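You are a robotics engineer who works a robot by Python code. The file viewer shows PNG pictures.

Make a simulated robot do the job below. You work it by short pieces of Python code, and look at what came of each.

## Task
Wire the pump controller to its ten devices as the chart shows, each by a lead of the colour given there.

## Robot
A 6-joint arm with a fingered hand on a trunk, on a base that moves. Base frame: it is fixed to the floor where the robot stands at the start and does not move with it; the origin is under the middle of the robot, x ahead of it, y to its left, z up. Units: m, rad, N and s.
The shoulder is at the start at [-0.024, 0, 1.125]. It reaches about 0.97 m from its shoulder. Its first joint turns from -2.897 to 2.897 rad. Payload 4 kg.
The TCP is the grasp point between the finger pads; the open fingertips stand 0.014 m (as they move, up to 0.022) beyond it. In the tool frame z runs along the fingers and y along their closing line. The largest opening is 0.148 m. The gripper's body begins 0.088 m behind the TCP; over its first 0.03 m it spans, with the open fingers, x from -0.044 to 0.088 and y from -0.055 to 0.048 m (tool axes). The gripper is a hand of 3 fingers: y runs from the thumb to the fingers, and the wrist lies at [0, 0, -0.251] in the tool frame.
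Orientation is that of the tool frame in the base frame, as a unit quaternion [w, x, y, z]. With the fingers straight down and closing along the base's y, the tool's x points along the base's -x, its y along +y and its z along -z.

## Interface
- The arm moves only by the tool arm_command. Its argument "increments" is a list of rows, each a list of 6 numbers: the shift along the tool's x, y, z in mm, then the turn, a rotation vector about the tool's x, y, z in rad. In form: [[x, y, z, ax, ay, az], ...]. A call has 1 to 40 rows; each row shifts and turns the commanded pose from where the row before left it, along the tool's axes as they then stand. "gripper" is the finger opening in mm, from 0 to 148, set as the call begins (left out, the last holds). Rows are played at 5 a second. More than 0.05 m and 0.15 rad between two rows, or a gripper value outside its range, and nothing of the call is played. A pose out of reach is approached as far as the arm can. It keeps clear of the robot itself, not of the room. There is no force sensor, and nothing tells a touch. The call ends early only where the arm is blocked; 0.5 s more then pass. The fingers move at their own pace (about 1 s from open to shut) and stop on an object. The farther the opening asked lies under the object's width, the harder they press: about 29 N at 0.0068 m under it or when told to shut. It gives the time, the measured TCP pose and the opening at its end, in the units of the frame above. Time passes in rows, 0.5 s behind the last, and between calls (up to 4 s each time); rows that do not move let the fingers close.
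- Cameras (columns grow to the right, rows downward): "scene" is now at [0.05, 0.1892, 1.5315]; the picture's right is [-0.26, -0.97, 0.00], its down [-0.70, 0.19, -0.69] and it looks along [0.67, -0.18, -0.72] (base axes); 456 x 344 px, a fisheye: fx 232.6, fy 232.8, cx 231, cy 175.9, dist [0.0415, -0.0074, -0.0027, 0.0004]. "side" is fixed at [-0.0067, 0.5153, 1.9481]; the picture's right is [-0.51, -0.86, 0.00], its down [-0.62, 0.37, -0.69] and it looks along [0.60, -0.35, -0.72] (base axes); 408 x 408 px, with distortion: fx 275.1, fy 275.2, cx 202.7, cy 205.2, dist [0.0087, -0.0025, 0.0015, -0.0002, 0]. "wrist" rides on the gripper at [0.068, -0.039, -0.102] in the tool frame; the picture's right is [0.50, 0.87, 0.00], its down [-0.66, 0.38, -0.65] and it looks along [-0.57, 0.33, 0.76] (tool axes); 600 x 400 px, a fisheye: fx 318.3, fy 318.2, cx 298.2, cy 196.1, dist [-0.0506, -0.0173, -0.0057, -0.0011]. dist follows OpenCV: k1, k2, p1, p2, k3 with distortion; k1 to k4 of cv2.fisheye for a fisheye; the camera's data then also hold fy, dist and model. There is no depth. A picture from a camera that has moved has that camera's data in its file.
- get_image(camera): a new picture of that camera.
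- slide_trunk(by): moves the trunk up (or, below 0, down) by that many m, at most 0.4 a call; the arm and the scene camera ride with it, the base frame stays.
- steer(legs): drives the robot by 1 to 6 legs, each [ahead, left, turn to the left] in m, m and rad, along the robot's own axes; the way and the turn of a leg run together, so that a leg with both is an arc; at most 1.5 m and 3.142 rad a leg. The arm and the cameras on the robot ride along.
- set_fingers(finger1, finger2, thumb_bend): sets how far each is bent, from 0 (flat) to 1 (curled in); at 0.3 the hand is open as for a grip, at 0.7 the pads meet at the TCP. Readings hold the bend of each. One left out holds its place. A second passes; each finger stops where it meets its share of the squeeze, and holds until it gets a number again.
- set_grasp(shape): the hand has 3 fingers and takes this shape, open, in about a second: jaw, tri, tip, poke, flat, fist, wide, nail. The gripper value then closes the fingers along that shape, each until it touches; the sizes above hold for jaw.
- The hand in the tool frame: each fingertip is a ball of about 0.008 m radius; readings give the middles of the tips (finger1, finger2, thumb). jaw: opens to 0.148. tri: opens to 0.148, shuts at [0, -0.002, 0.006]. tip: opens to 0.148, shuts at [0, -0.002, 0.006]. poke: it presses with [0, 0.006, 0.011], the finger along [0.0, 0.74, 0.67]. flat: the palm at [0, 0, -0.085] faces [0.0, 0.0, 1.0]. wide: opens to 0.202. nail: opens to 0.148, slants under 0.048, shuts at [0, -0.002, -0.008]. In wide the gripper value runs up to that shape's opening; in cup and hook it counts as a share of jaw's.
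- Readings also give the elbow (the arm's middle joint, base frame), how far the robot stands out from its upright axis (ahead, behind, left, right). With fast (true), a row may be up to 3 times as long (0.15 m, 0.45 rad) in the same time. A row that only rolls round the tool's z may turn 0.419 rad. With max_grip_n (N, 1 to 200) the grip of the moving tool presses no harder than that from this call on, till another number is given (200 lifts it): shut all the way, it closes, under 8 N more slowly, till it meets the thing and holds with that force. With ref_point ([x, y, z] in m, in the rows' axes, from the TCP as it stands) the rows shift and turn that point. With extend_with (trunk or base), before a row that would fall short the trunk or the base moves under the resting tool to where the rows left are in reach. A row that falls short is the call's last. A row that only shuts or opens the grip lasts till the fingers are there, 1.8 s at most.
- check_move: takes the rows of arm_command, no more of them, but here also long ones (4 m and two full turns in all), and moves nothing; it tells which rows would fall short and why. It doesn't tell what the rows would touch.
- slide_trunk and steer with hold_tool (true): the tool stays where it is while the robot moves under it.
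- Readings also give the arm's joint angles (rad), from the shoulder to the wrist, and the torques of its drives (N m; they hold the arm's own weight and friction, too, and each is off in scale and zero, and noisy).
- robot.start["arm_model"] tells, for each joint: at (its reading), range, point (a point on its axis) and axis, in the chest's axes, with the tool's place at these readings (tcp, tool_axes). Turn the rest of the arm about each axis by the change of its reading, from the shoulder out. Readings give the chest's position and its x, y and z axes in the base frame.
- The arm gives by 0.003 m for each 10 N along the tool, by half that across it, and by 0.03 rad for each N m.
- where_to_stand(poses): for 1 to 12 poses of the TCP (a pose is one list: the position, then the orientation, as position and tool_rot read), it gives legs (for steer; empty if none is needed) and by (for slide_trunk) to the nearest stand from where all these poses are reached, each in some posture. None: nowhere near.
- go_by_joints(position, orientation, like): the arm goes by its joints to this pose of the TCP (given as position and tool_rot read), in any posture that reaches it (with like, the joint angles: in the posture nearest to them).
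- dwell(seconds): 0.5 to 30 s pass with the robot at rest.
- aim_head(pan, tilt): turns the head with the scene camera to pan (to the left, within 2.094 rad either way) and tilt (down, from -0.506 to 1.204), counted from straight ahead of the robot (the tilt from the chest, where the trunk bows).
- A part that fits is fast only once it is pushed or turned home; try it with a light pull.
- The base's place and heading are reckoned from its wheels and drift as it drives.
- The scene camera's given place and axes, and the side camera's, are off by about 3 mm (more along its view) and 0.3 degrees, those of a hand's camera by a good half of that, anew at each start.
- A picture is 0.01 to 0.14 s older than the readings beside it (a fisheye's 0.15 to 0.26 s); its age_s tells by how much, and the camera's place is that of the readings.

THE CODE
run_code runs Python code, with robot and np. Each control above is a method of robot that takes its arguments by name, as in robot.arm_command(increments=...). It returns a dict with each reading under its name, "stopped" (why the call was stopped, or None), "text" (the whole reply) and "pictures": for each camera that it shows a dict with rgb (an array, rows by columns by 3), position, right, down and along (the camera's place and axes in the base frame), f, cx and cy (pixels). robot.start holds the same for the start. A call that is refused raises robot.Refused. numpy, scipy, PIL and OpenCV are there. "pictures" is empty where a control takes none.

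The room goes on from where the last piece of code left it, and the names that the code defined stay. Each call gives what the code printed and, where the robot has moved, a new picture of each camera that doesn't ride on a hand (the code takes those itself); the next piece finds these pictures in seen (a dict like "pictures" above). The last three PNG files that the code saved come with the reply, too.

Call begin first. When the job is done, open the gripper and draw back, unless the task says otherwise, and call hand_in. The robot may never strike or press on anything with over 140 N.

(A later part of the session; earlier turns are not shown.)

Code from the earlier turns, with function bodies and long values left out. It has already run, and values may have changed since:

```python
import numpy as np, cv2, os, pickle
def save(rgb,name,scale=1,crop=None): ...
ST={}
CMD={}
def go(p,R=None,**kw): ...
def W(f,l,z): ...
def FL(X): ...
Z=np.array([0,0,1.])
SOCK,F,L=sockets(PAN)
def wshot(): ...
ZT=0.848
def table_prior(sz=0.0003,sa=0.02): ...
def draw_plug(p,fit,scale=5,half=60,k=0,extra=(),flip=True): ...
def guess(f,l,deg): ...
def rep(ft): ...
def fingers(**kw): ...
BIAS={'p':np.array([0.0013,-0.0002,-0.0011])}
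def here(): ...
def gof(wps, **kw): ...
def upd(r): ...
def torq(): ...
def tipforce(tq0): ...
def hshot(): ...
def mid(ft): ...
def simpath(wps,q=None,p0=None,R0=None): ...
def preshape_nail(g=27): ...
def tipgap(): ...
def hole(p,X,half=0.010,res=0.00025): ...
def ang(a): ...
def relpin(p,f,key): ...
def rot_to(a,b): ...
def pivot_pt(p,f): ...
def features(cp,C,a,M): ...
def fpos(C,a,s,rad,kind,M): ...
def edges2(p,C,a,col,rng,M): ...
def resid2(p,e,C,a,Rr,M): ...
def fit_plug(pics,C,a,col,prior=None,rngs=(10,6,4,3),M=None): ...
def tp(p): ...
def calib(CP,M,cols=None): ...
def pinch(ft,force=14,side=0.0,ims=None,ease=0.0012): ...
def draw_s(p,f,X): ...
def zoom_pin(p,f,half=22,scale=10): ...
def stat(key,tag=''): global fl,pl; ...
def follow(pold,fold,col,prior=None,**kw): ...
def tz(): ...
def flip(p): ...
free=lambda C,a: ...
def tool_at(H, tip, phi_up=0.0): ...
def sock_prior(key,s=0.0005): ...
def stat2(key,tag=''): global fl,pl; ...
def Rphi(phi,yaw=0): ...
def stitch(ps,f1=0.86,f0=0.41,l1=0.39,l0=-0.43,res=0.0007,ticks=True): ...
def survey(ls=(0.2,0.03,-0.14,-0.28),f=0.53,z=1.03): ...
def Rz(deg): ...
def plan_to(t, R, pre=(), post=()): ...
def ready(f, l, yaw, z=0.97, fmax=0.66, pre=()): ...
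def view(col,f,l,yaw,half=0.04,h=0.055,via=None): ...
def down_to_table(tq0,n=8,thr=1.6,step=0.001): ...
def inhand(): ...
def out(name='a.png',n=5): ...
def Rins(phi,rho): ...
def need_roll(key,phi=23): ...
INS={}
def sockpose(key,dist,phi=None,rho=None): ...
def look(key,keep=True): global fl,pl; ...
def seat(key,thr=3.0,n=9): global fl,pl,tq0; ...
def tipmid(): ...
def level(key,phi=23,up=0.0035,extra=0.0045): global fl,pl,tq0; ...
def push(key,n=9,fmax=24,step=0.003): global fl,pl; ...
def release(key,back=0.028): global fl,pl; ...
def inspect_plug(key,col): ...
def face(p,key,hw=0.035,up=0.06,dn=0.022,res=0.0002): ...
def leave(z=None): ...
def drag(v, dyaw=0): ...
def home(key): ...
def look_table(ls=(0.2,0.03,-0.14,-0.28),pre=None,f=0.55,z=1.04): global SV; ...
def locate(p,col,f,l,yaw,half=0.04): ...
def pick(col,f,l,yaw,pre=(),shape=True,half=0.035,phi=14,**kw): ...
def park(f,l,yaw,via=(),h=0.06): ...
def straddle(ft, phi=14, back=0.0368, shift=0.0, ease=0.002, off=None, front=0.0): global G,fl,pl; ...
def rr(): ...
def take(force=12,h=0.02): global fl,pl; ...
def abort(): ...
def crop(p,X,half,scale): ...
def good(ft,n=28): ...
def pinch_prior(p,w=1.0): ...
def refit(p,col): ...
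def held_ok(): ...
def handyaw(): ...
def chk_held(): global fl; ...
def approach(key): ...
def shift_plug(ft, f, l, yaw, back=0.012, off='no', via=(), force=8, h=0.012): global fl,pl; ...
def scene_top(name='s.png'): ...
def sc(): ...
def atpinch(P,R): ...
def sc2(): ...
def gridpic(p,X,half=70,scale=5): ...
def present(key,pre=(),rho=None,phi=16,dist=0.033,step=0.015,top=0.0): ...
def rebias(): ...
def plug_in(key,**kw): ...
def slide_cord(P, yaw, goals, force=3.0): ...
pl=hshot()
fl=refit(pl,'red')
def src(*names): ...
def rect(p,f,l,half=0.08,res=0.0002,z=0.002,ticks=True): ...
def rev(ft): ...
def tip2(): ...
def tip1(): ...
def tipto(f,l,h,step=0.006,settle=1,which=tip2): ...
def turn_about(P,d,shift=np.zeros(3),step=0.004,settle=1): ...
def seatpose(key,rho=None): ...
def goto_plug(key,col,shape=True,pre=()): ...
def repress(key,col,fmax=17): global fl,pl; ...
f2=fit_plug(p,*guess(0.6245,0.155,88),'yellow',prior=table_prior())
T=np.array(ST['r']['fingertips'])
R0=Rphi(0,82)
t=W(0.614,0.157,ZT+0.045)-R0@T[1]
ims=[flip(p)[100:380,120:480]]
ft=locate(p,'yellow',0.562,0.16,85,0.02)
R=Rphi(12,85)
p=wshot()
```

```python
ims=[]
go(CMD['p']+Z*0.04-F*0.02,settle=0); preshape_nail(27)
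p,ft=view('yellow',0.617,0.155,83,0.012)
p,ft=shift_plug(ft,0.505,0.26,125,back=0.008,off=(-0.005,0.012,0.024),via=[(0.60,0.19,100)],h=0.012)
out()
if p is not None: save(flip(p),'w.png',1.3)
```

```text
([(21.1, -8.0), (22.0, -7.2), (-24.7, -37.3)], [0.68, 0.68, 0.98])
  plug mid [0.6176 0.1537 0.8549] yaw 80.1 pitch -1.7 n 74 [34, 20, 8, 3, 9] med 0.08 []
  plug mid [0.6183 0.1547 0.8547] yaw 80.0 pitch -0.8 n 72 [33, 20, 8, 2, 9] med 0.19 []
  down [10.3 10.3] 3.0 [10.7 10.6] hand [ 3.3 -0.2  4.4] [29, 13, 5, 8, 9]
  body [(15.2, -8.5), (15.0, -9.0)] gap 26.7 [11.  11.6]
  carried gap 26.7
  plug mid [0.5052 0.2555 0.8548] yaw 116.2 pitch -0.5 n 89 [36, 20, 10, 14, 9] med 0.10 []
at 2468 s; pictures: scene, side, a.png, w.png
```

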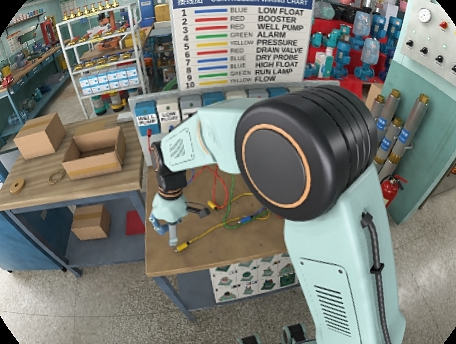

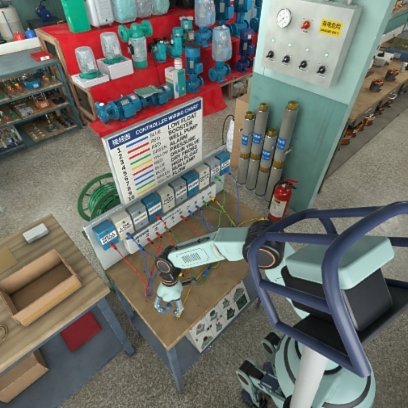

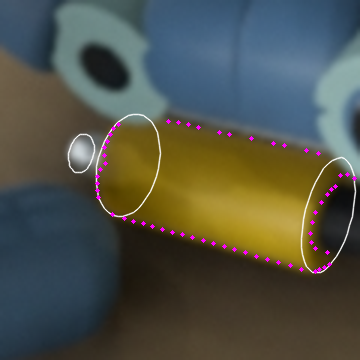

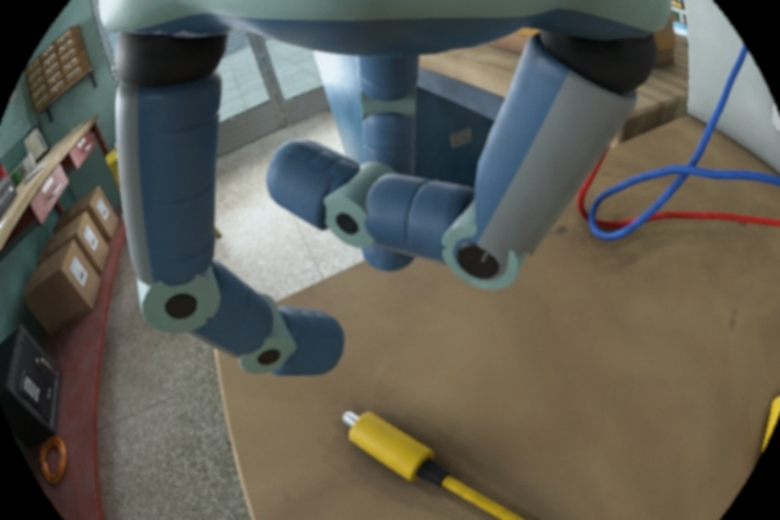

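```python
ims=[]
gof(plan_to(W(0.60,0.16,0.96),Rphi(12,40),[(here()[0]+Z*0.03,None)])); preshape_nail(26)
p,ft=view('yellow',0.642,0.145,27,0.02); save(rect(p,0.63,0.13,z=0.007),'r.png'); save(flip(p),'w.png',1.3)
```

```text
([(20.7, -7.8), (21.2, -7.8), (-26.2, -37.1)], [0.68, 0.68, 0.99])
  plug mid [0.6454 0.167  0.8549] yaw -11.9 pitch -0.9 n 34 [10, 20, 4, 0, 0] med 0.62 []
at 2481 s; pictures: scene, side, r.png, w.png
```

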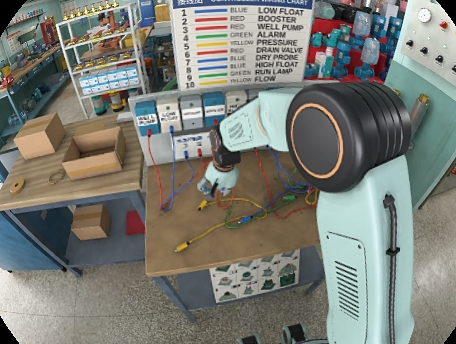

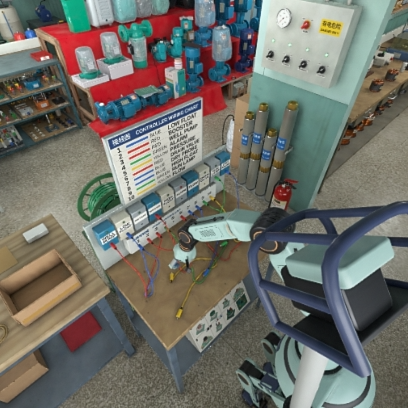

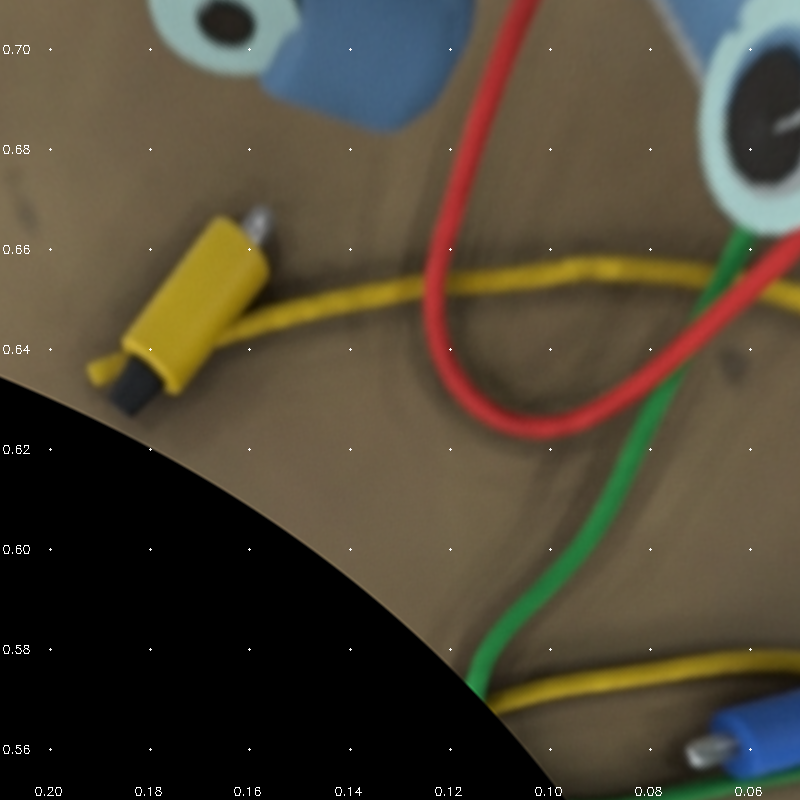

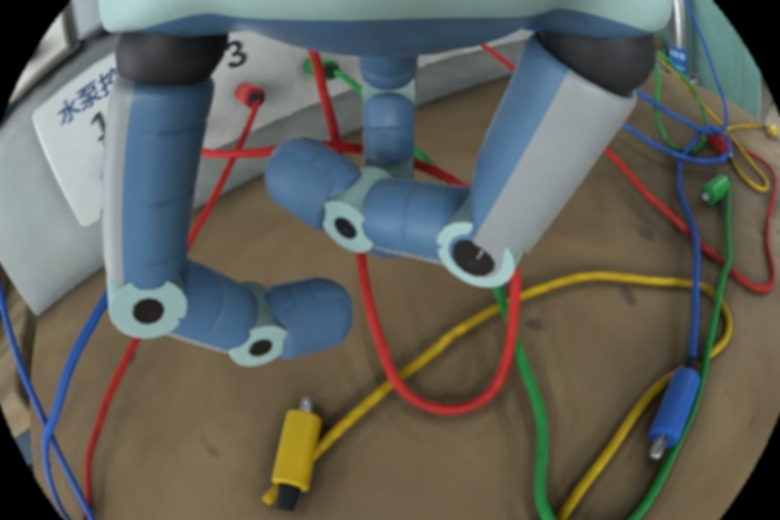

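```python
ims=[]
p,ft=view('yellow',0.648,0.169,-28,0.015)
p,ft=shift_plug(ft,0.605,0.245,105,back=0.017,off=(-0.005,0.012,0.024),via=[(0.65,0.19,30),(0.63,0.215,85)],h=0.014)
out()
if p is not None: save(flip(p),'w.png',1.3)
```

```text
plug mid [0.648 0.169 0.855] yaw -28.0 pitch 0.0 n 0 [0, 0, 0, 0, 0] med 9.00 []
  plug mid [0.6451 0.1638 0.855 ] yaw -30.8 pitch 0.0 n 0 [0, 0, 0, 0, 0] med 9.00 []
Traceback (most recent call last):
  File "code216", line 3, in <module>
    p,ft=shift_plug(ft,0.605,0.245,105,back=0.017,off=(-0.005,0.012,0.024),via=[(0.65,0.19,30),(0.63,0.215,85)],h=0.014)
         ~~~~~~~~~~^^^^^^^^^^^^^^^^^^^^^^^^^^^^^^^^^^^^^^^^^^^^^^^^^^^^^^^^^^^^^^^^^^^^^^^^^^^^^^^^^^^^^^^^^^^^^^^^^^^^^
RuntimeError: poor fit 0 9.00
at 2487 s; pictures: scene, side
```

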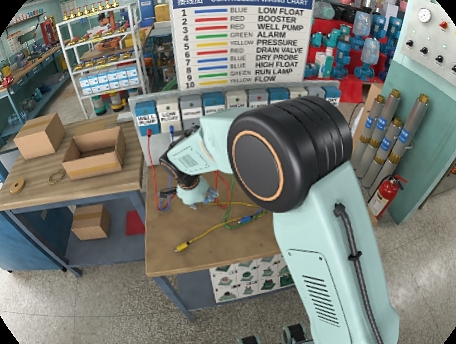

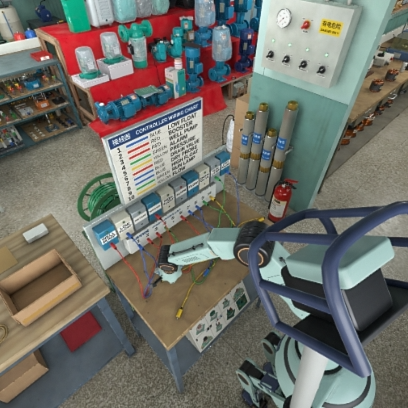

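```python
p=wshot(); save(flip(p),'w.png',1.3); go(CMD['p']+Z*0.04-CMD['R'][:,0]*0.03,settle=3); p=wshot(); save(rect(p,0.65,0.16,z=0.007),'r.png'); save(flip(p),'a.png',1.3)
```

```text
at 2488 s; pictures: scene, side, w.png, r.png, a.png
```

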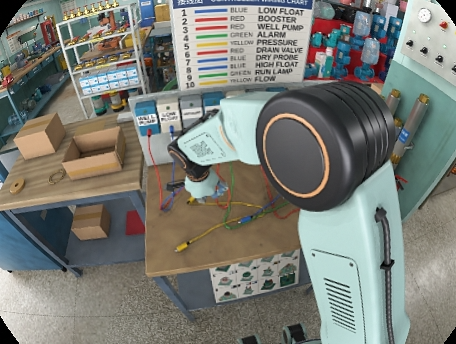

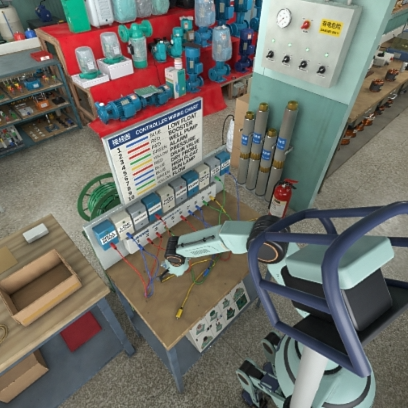

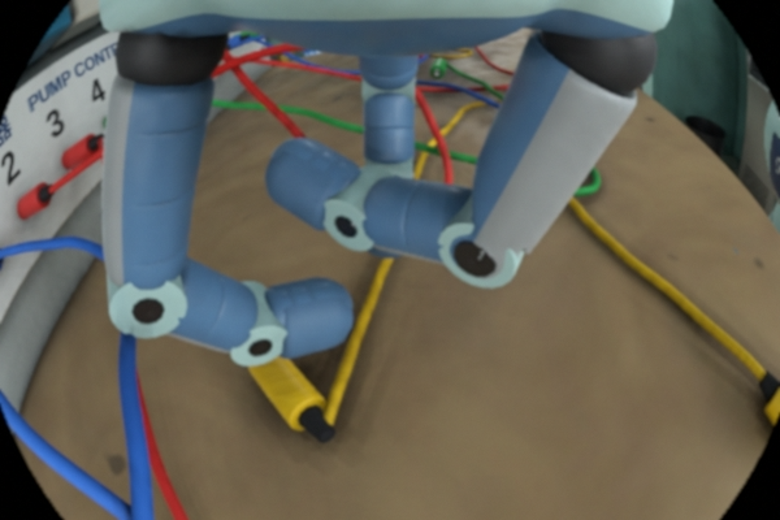

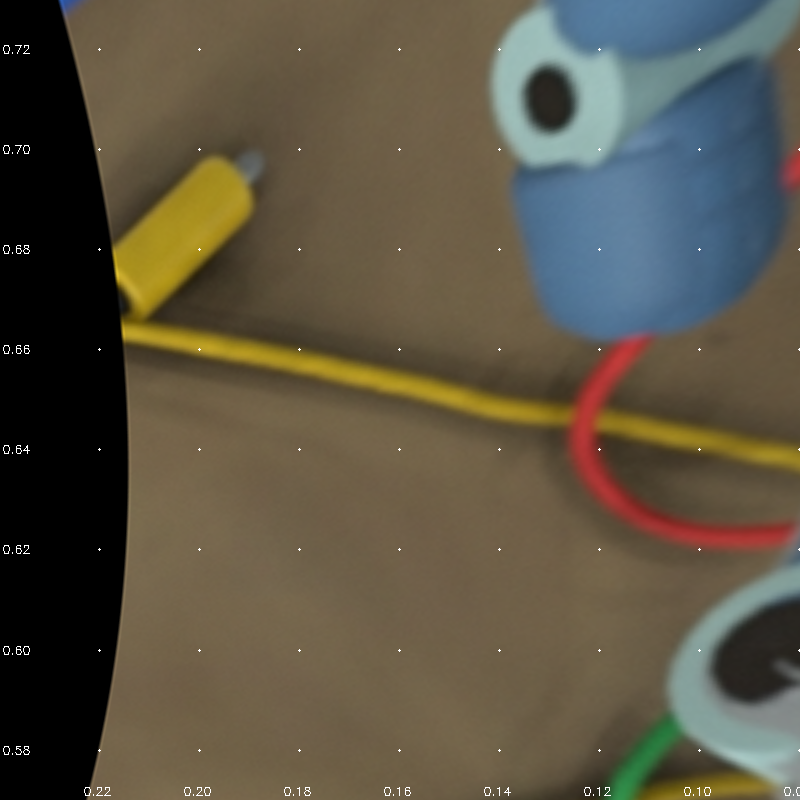

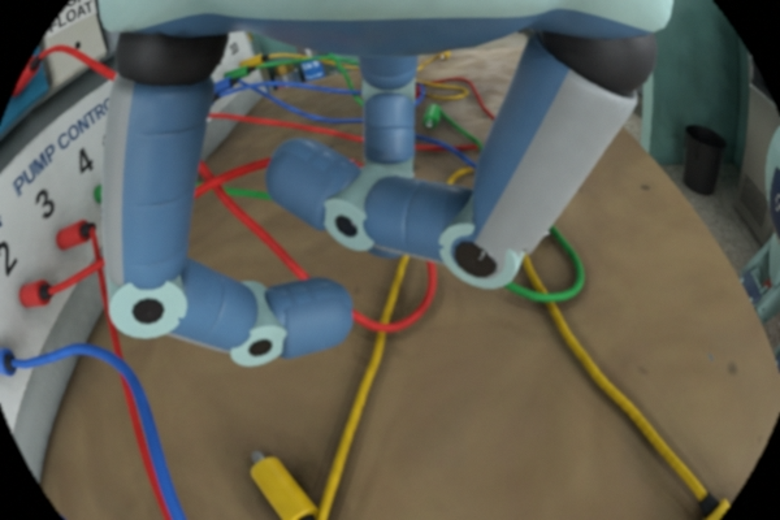

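```python
look_table(ls=(0.26,0.12,-0.05),pre=[(here()[0]-F*0.06+Z*0.03,None)],f=0.55,z=1.03)
upd(robot.dwell(seconds=6))
SV=survey((-0.05,0.12,0.26),0.55,1.03); save(stitch(SV,f1=0.82),'top2.png')
```

```text
at 2510 s; pictures: scene, side, top.png, top2.png
```

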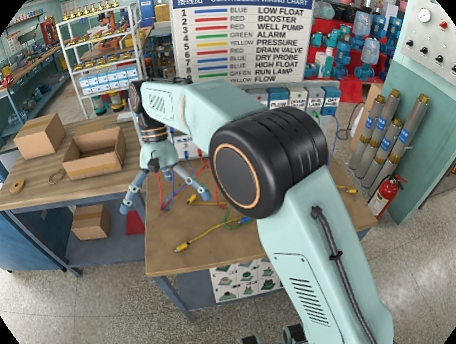

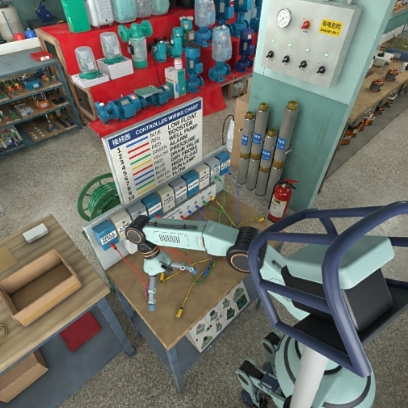

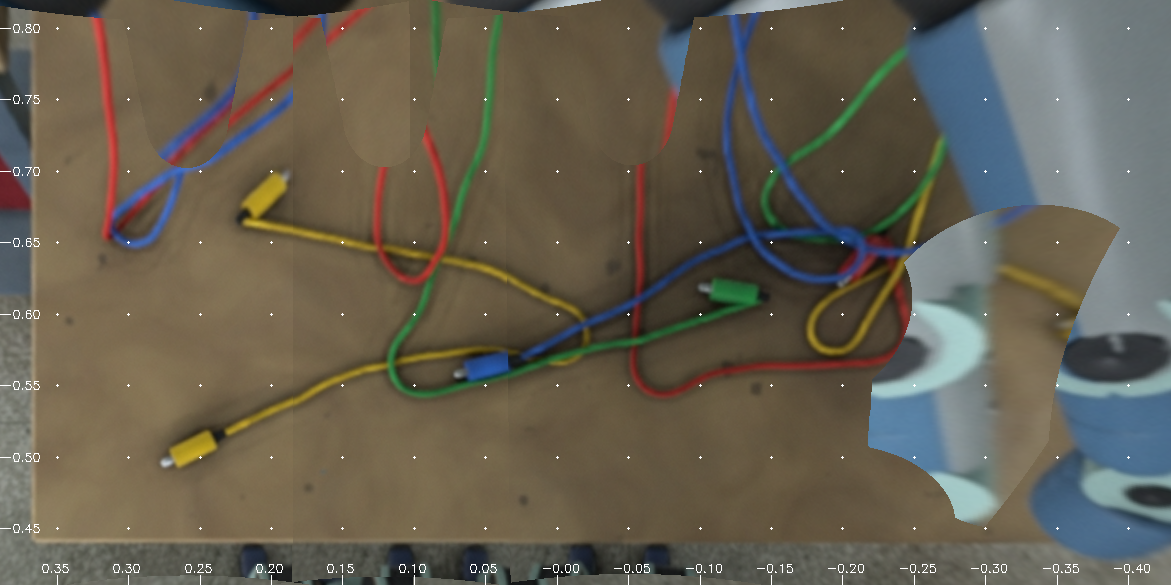

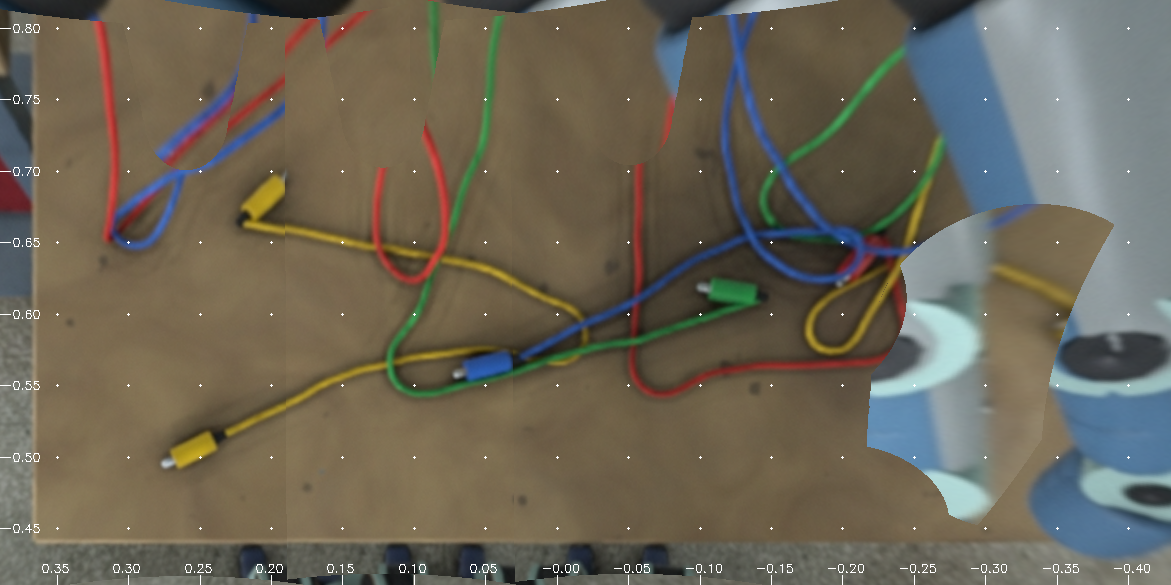

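```python
ims=[]
ok=pick('yellow',0.505,0.2555,116,shape=True,half=0.02,phi=14); print(ok, handyaw())
out(); save(flip(pl),'w.png',1.2)
t0=here()[0]
for P,y in (((0.42,0.36),125),((0.34,0.44),130)):
    w=[(t0+Z*0.02,None),atpinch(W(P[0],P[1],0.90),Rphi(14,y))]; s,Q=simpath([(a-BIAS['p'],b) for a,b in w]); print(P,s,Q[-1].round(2))
```

```text
([(20.3, -8.0), (19.8, -8.4), (-28.3, -38.3)], [0.69, 0.69, 1.0])
  plug mid [0.5054 0.2556 0.8549] yaw 116.1 pitch -0.1 n 89 [36, 20, 10, 14, 9] med 0.15 []
  plug mid [0.5051 0.2558 0.8546] yaw 114.0 pitch -1.8 n 70 [28, 20, 2, 12, 8] med 0.31 []
  down [10.1 10. ] 2.4 [11.1 10.8] hand [31.8  1.8  4.8] [22, 20, 4, 5, 9]
  trimmed [32.8  1.5  5.4] [11.8 11.5]
  light [(11.8, -12.3), (11.9, -12.1)] gap 20.4 [13.3 12.5] [9.9 9.9]
  tight [(10.0, -9.7), (9.5, -10.7)] gap 18.0 [8.5 9.3]
  up gap 19.4 yaw 116.0 pitch 7.8 [0.5005 0.2682 0.875 ] hand [36.3  0.1  5.7] [12, 20, 0, 2, 1] 0.39
True -1.6665185759510073
(0.42, 0.36) True [-0.75  0.42  1.86  0.19  0.72 -1.59]
(0.34, 0.44) True [-0.98  0.47  1.82  0.14  0.7  -1.42]
at 2540 s; pictures: scene, side, a.png, w.png
```

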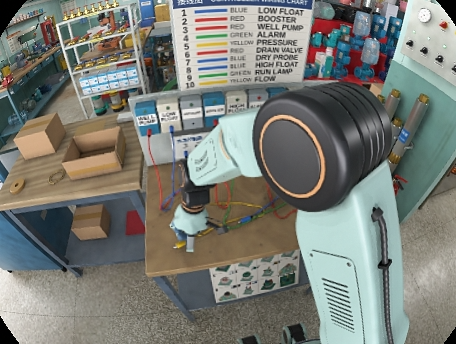

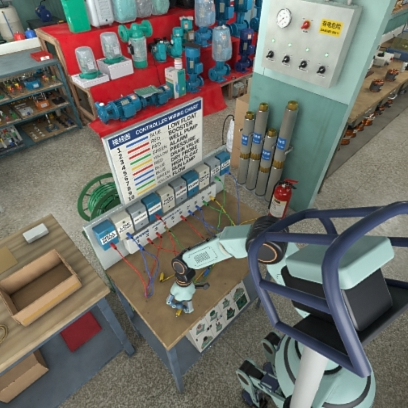

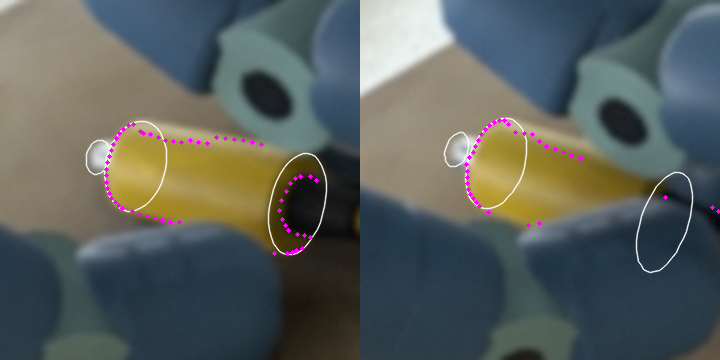

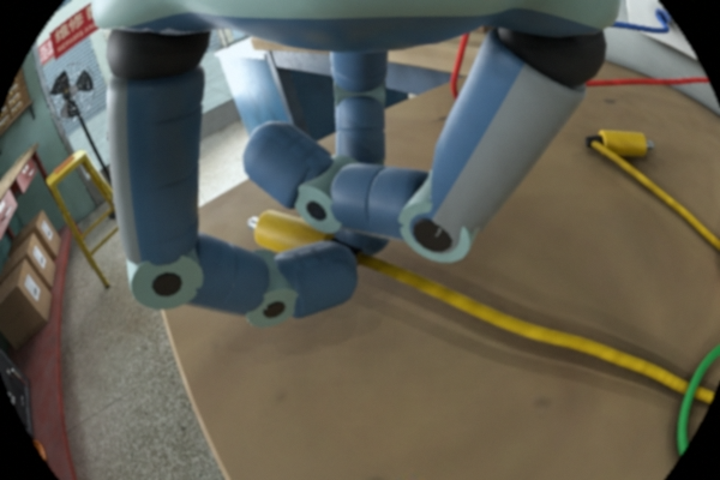

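```python
t0=here()[0]
w=[(t0+Z*0.02,None),atpinch(W(0.46,0.34,0.91),Rphi(14,120)),atpinch(W(0.44,0.36,1.08),Rphi(14,115))]
print(simpath([(a-BIAS['p'],b) for a,b in w])[0]); gof(w,step=0.012,settle=3)
pl,fl=follow(pl,fl,'yellow'); print((np.array(inhand())*1000).round(1),handyaw(),tipgap()); save(flip(pl),'w.png',1.3); sc2()
```

```text
True
[40.3 -0.4  3. ] 3.111864767037062 0.019354844354837888
at 2546 s; pictures: scene, side, w.png
```

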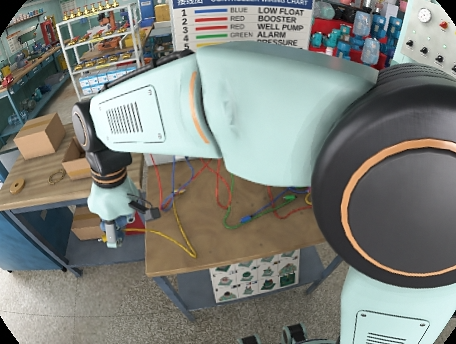

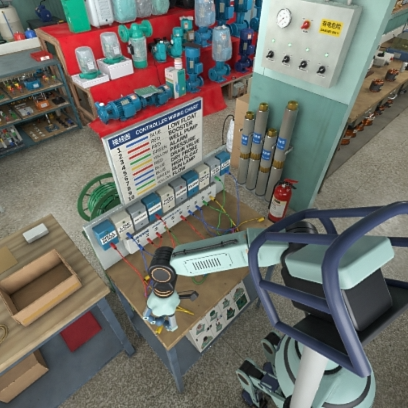

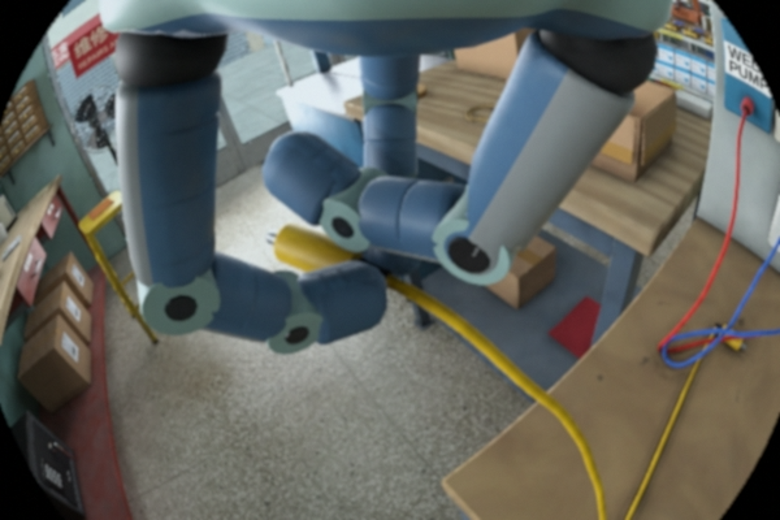

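```python
save(rect(pl,0.66,0.24,half=0.14,res=0.0005,z=0.005),'r.png')
for z,phi in ((1.2,14),(1.25,14),(1.28,20),(1.28,30)):
    w=[atpinch(W(0.44,0.30,z),Rphi(phi,115))]; s,Q=simpath([(a-BIAS['p'],b) for a,b in w]); print(z,phi,s,Q[-1].round(2))
gof([atpinch(W(0.43,0.30,1.19),Rphi(14,115))],step=0.012,settle=4)
pl,fl=follow(pl,fl,'yellow'); print((np.array(inhand())*1000).round(1),handyaw(),tipgap()); save(flip(pl),'w.png',1.3); save(rect(pl,0.62,0.24,half=0.18,res=0.0006,z=0.005),'a.png')
```

```text
1.2 14 True [-0.7   0.05  1.46  0.13  1.44 -1.34]
1.25 14 True [-0.72  0.07  1.29  0.12  1.59 -1.31]
1.28 20 True [-0.66  0.07  1.22  0.24  1.64 -1.34]
1.28 30 True [-0.56  0.04  1.3   0.43  1.59 -1.45]
[40.8 -0.3  1.9] 3.017997074552455 0.019354844354837888
at 2550 s; pictures: scene, side, r.png, w.png, a.png
```

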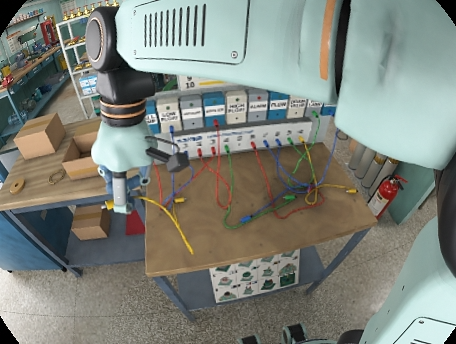

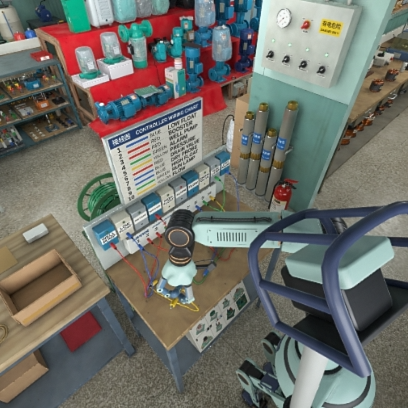

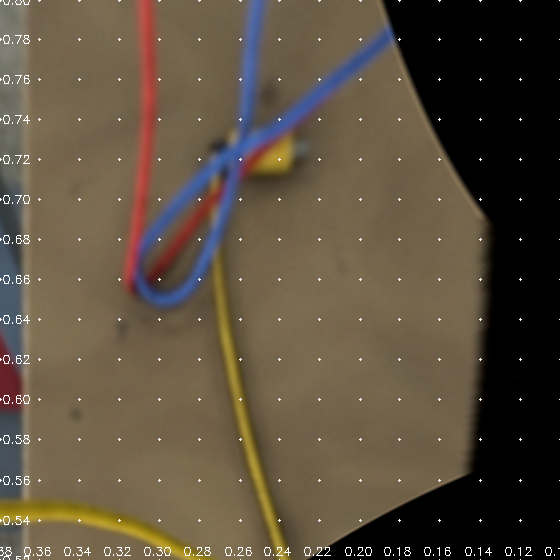

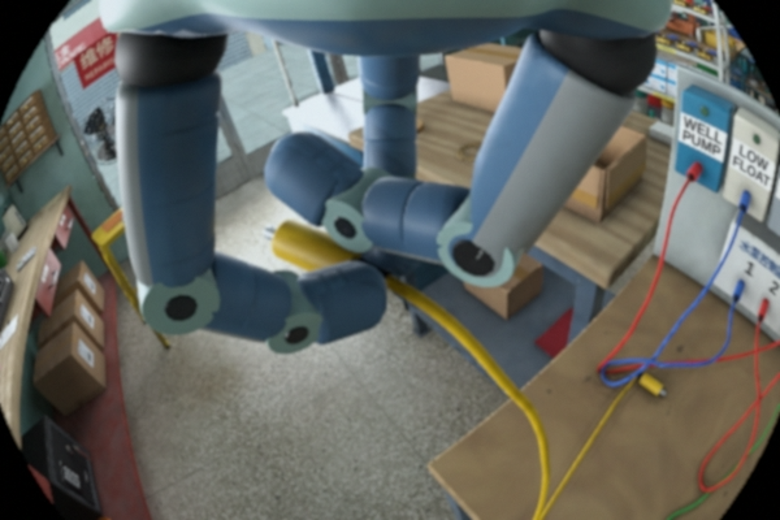

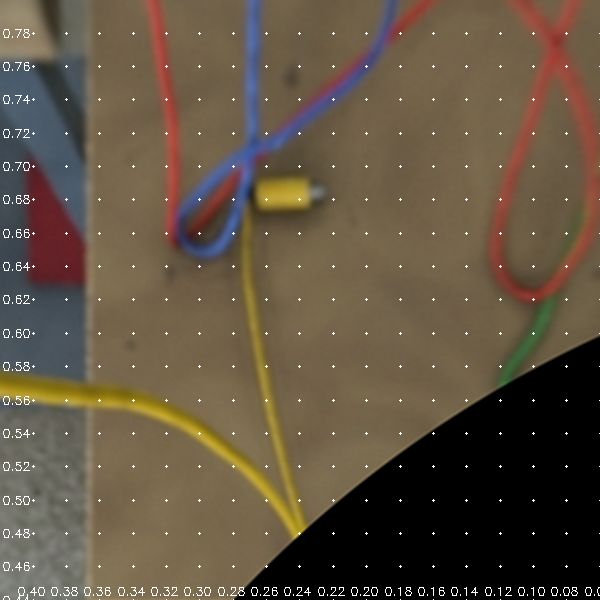

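```python
w=[atpinch(W(0.40,0.28,1.26),Rphi(14,110))]; print(simpath([(a-BIAS['p'],b) for a,b in w])[0])
gof(w,step=0.008,settle=5); pl,fl=follow(pl,fl,'yellow'); a1=rect(pl,0.62,0.24,half=0.18,res=0.0006,z=0.005)
w=[atpinch(W(0.45,0.16,1.12),Rphi(14,80)),atpinch(W(0.52,0.04,1.02),Rphi(14,40))]; print(simpath([(a-BIAS['p'],b) for a,b in w])[0])
gof(w,step=0.014,settle=3); pl,fl=follow(pl,fl,'yellow'); print((np.array(inhand())*1000).round(1),handyaw(),tipgap()); save(a1,'a.png'); save(flip(pl),'w.png',1.3)
```

```text
True
True
[36.8 -0.2  4. ] 1.6832094066517624 0.017802808767158063
at 2564 s; pictures: scene, side, a.png, w.png
```

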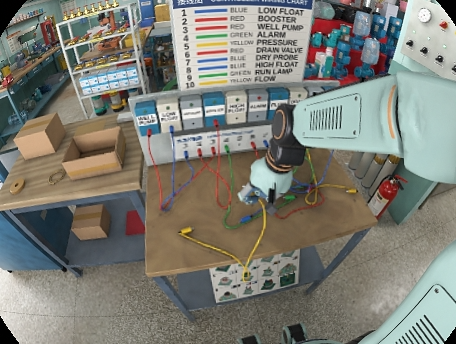

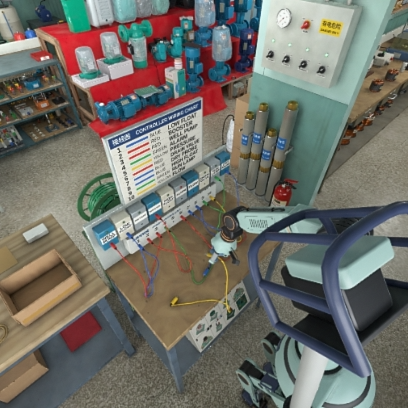

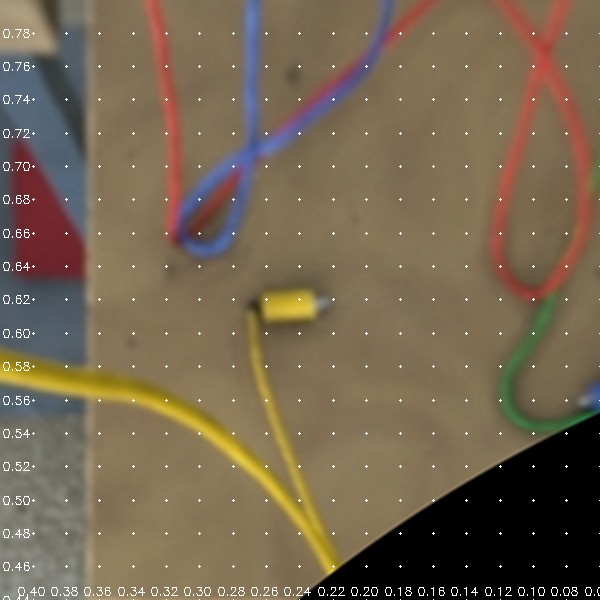

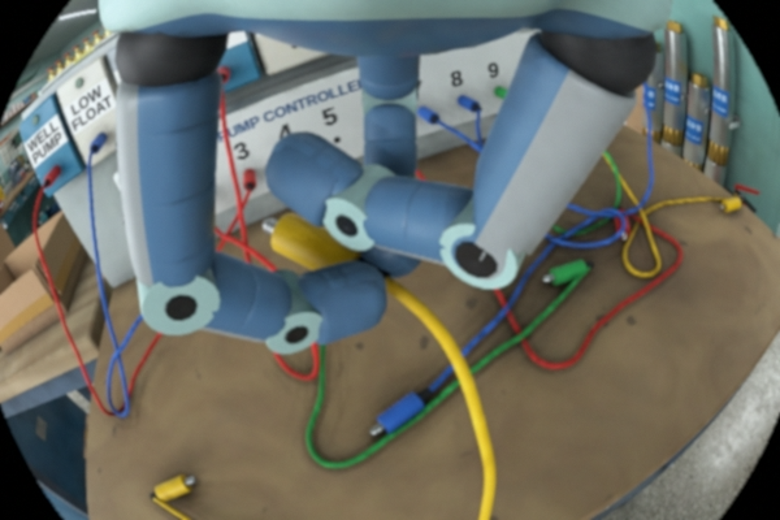

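```python
ims=[]
plug_in('c5',pre=[atpinch(W(0.62,0.005,1.0),Rphi(14,10))],top=0.04)
```

```text
pin-hole [-32.   -0.9  -0.7] yaw -0.5 pitch 14.3 | hole [-1.   0.2] | hand [37.1 -0.5  5.1] gap 17.8 [10, 20, 0, 1, 3] 0.11
   pin-hole [-15.2   3.   -0.1] yaw 2.4 pitch 13.2 | hole [-0.   0.9] | hand [36.2  0.   3.4] gap 17.8 [8, 20, 0, 1, 1] 0.21
   pin-hole [-7.8 -1.7 -0.2] yaw 1.1 pitch 13.7 | hole [0.2 0.7] | hand [37.  -0.1  4.4] gap 17.8 [8, 20, 0, 0, 2] 0.15
   pin-hole [-8.8 -0.9  0.4] yaw 2.6 pitch 13.5 | hole [0.2 0.7] | hand [36.1  0.1  3.4] gap 17.8 [8, 20, 0, 1, 1] 0.14
  seat [-1.2, -2.1, -2.1, -2.2, -3.2] tip [ 1.7 -0.2  0.5] yaw 2.8 pitch 18.1
at 2579 s; pictures: scene, side, a.png, w.png
```

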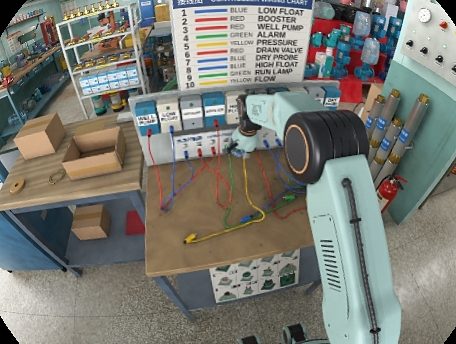

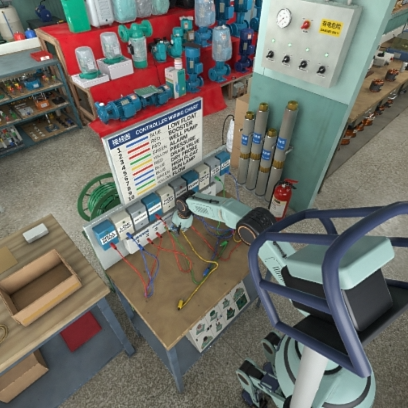

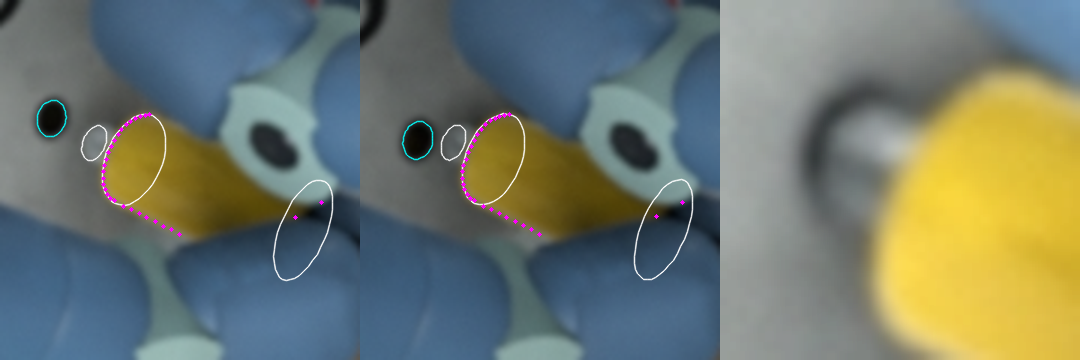

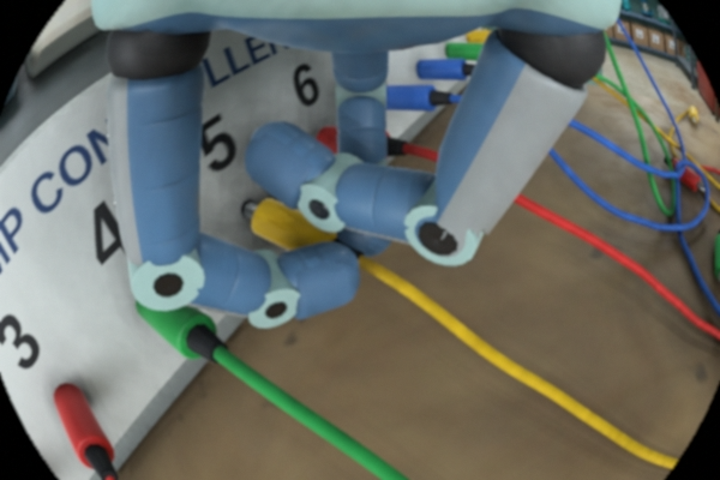

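```python
code='''
def push(key,n=10,fmax=24,step=0.003):
    global pl,fl
    tq=torq(); f0=4.0; home=0; u=INS['u']
    for i in range(n):
        e=FL(tipmid()-SOCK[key]-u*0.0027); go(CMD['p']+F*step-(L*e[1]+Z*e[2])*0.3,step=0.004,settle=1)
        pl=hshot(); fl=fit_plug(pl,fl['C']+F*0.0005,F,fl['col'],prior=sock_prior(key)); f=tipforce(tq); g=(fl['C']-SOCK[key])@F
        print('   push F %.1f %.1f %.1f'%(f[0]-f0,f[1],f[2]),'tips',(FL(tipmid()-SOCK[key])*1000).round(1),'front %.1f'%(g*1000),ang(fl['a']),'gap %.1f'%(tipgap()*1000),fl['n'])
        if g>-0.0012 and (tipmid()-SOCK[key])@F>-0.0372: home+=1
        if (home>=2 and f0-f[0]>13) or home>=4 or f0-f[0]>fmax or fl['n']<12: break
    ims.append(draw_plug(pl,fl,3)); return home
'''
open('lib20.py','a').write(code); exec(code)
ims=[]; p=home('c5'); out()
if p is not pl: look_table(ls=(0.2,0.02,-0.16,-0.3))
```

```text
level F [-8.4  0.7  1.8] gap 19.8 tips [-41.6   1.2   2.5] front [-5.6  0.7 -0.3] yaw -2.8 pitch -0.8 back 36.1 off [-1.2  2.3] [8, 13, 0, 3, 3]
   push F -7.3 -0.7 -0.2 tips [-40.1  -0.3   3.4] front -4.1 yaw -2.8 pitch -1.2 gap 19.1 27
   push F -9.7 -0.5 0.9 tips [-39.5   0.1   1.7] front -4.0 yaw -3.0 pitch -0.8 gap 18.5 27
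   push F -9.0 -0.7 0.4 tips [-37.3   0.    3.8] front -0.9 yaw -2.3 pitch -0.9 gap 19.7 27
   push F -9.2 -0.6 -0.5 tips [-35.9   0.6   2.8] front 0.1 yaw -3.0 pitch -1.2 gap 20.8 28
   push F -15.3 -0.6 1.2 tips [-34.5  -0.2   2.7] front 0.7 yaw -3.0 pitch -2.1 gap 19.7 26
  pull [(1.9, -39.9), (1.5, -44.7), (-0.1, -47.6)] front -1.7 yaw -1.9 pitch -1.6 [18, 13, 0, 2, 5]
  seated c5 front -0.0 yaw 0.5 pitch -0.3 [33, 16, 8, 14, 9] 0.19
at 2604 s; pictures: scene, side, a.png, top.png
```

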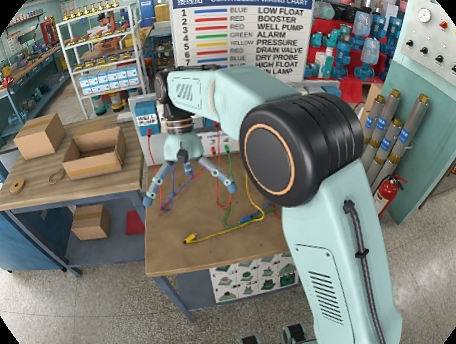

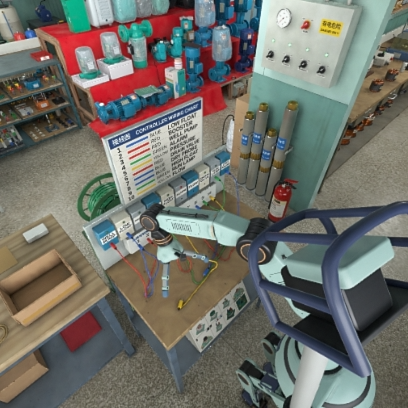

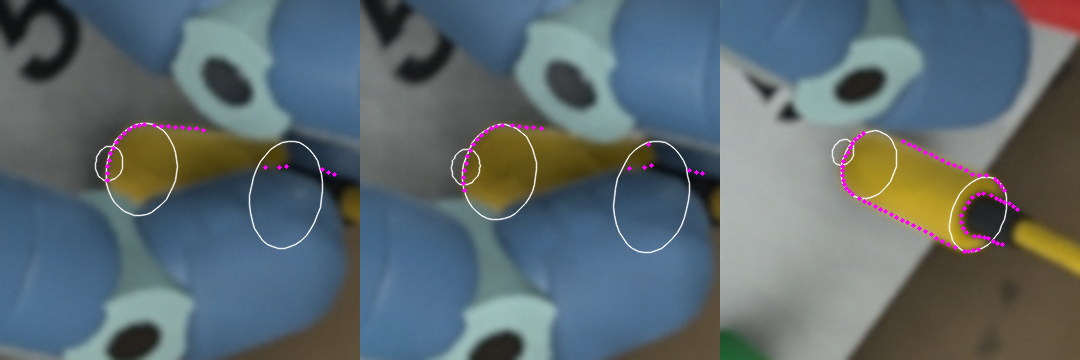

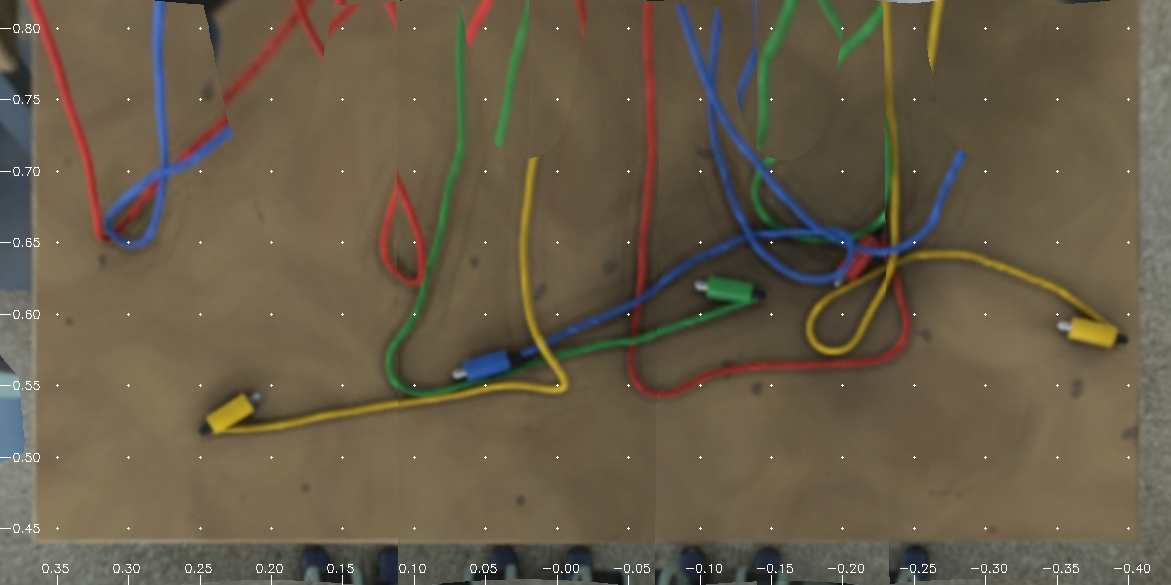

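```python
ims=[]
gof(plan_to(W(0.53,0.22,0.97),Rphi(12,-58))); preshape_nail(27)
p,ft=view('yellow',0.531,0.228,-58,0.02)
p,ft=shift_plug(ft,0.545,0.272,62,back=0.017,off=(-0.005,0.012,0.024),via=[(0.546,0.248,0)],h=0.014)
out()
if p is not None: save(flip(p),'w.png',1.3)
```

```text
([(20.9, -7.8), (21.6, -8.4), (-26.7, -37.1)], [0.68, 0.68, 0.99])
  plug mid [0.5312 0.2277 0.8549] yaw -57.4 pitch 1.0 n 83 [30, 20, 10, 14, 9] med 0.19 []
  plug mid [0.5308 0.2275 0.8548] yaw -57.6 pitch 0.2 n 74 [31, 12, 8, 14, 9] med 0.21 []
  down [10.7 12.2] 2.3 [12.1 12.3] hand [13.1  0.5  5. ] [21, 14, 8, 14, 9]
  body [(14.8, -8.0), (15.4, -8.4)] gap 27.1 [13.8 14.2]
  carried gap 27.1
  plug mid [0.5465 0.2738 0.8549] yaw 67.9 pitch -0.8 n 89 [36, 20, 10, 14, 9] med 0.11 []
at 2639 s; pictures: scene, side, a.png, w.png
```

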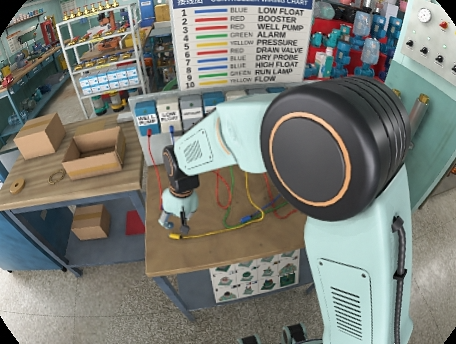

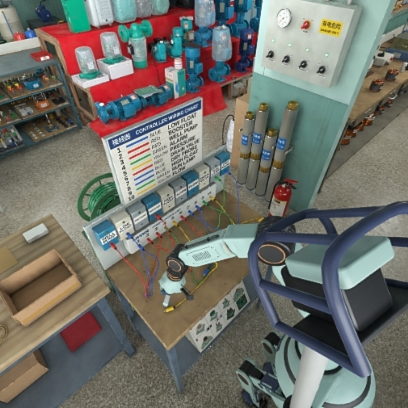

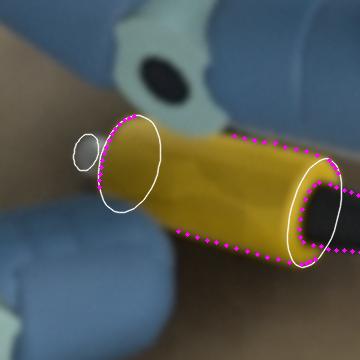

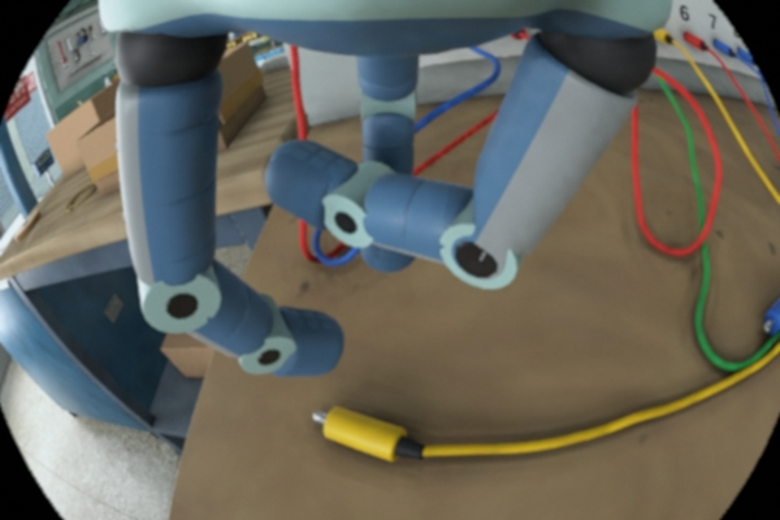

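```python
ims=[]
go(CMD['p']+Z*0.025,settle=0); preshape_nail(24)
ok=pick('yellow',*mid(ft),shape=False,half=0.025,phi=14); print(ok, handyaw())
out(); save(flip(pl),'w.png',1.2)
```

```text
([(19.9, -7.8), (19.0, -7.9), (-26.8, -39.2)], [0.69, 0.69, 1.0])
  plug mid [0.5461 0.2739 0.8549] yaw 68.1 pitch -0.8 n 85 [36, 20, 8, 12, 9] med 0.12 []
  plug mid [0.5463 0.2744 0.8549] yaw 65.5 pitch -1.8 n 62 [20, 20, 4, 11, 7] med 0.22 []
  down [9.7 9.6] 1.7 [9.7 9.5] hand [33.2  0.7  2.9] [17, 20, 0, 3, 7]
  light [(10.9, -12.6), (11.5, -12.3)] gap 20.3 [12.9 13.4] [10.4 10.2]
  tight [(9.6, -10.5), (11.3, -10.8)] gap 19.3 [9.6 9.8]
  up gap 19.3 yaw 67.7 pitch 1.0 [0.5521 0.2863 0.8747] hand [37.5 -0.1  3. ] [9, 20, 0, 1, 1] 0.23
True -2.2009470755878984
at 2666 s; pictures: scene, side, a.png, w.png
```

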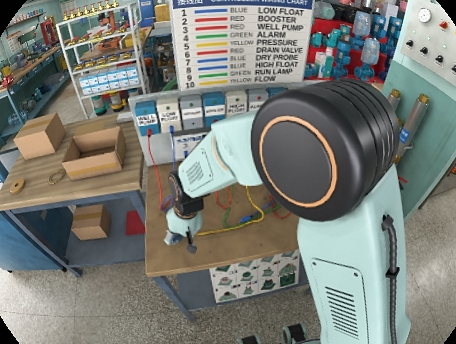

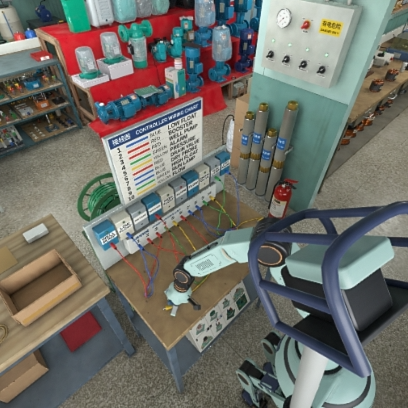

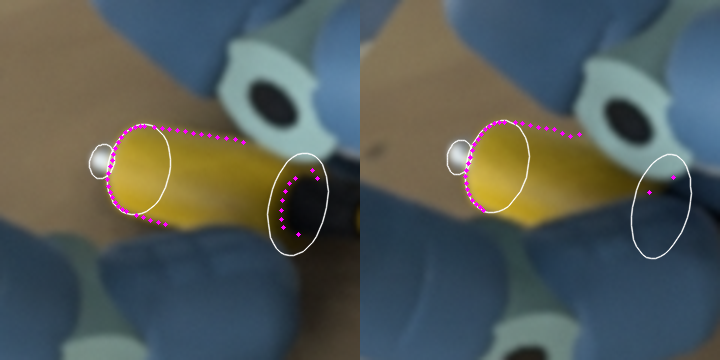

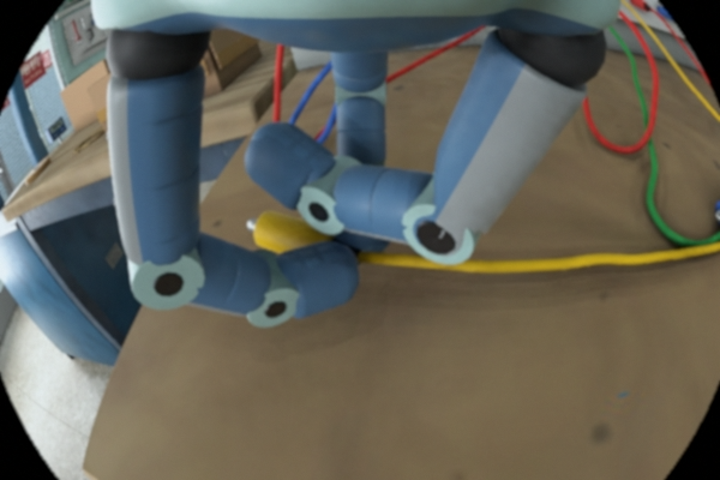

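```python
ims=[]; t0=here()[0]
plug_in('d3',pre=[(t0+Z*0.05,None),atpinch(W(0.55,0.20,1.05),Rphi(14,50)),atpinch(W(0.60,0.17,1.15),Rphi(14,20)),atpinch(W(0.70,0.166,1.11),Rphi(14,5))])
```

```text
pin-hole [-32.3   3.4  -3. ] yaw -0.4 pitch 6.2 | hole [-0.5 -0.6] | hand [37.5 -0.5  4.9] gap 19.3 [10, 19, 0, 1, 2] 0.12
   pin-hole [-13.9   0.4   1.6] yaw 1.4 pitch 6.7 | hole [-0.2  0.3] | hand [36.9 -0.1  4.2] gap 19.3 [7, 19, 0, 1, 1] 0.11
   pin-hole [-9.9 -0.5  1.3] yaw 1.0 pitch 6.8 | hole [-0.5 -0.7] | hand [37.  -0.3  4.4] gap 19.3 [7, 18, 0, 0, 2] 0.11
   pin-hole [-10.2  -0.1   1.4] yaw 1.7 pitch 6.5 | hole [-0.5 -0.7] | hand [36.7 -0.1  4. ] gap 19.3 [7, 19, 0, 1, 1] 0.08
  seat [0.1, -1.9, -3.6] tip [ 0.5  0.1 -0.6] yaw 0.2 pitch 7.5
at 2680 s; pictures: scene, side, a.png, w.png
```

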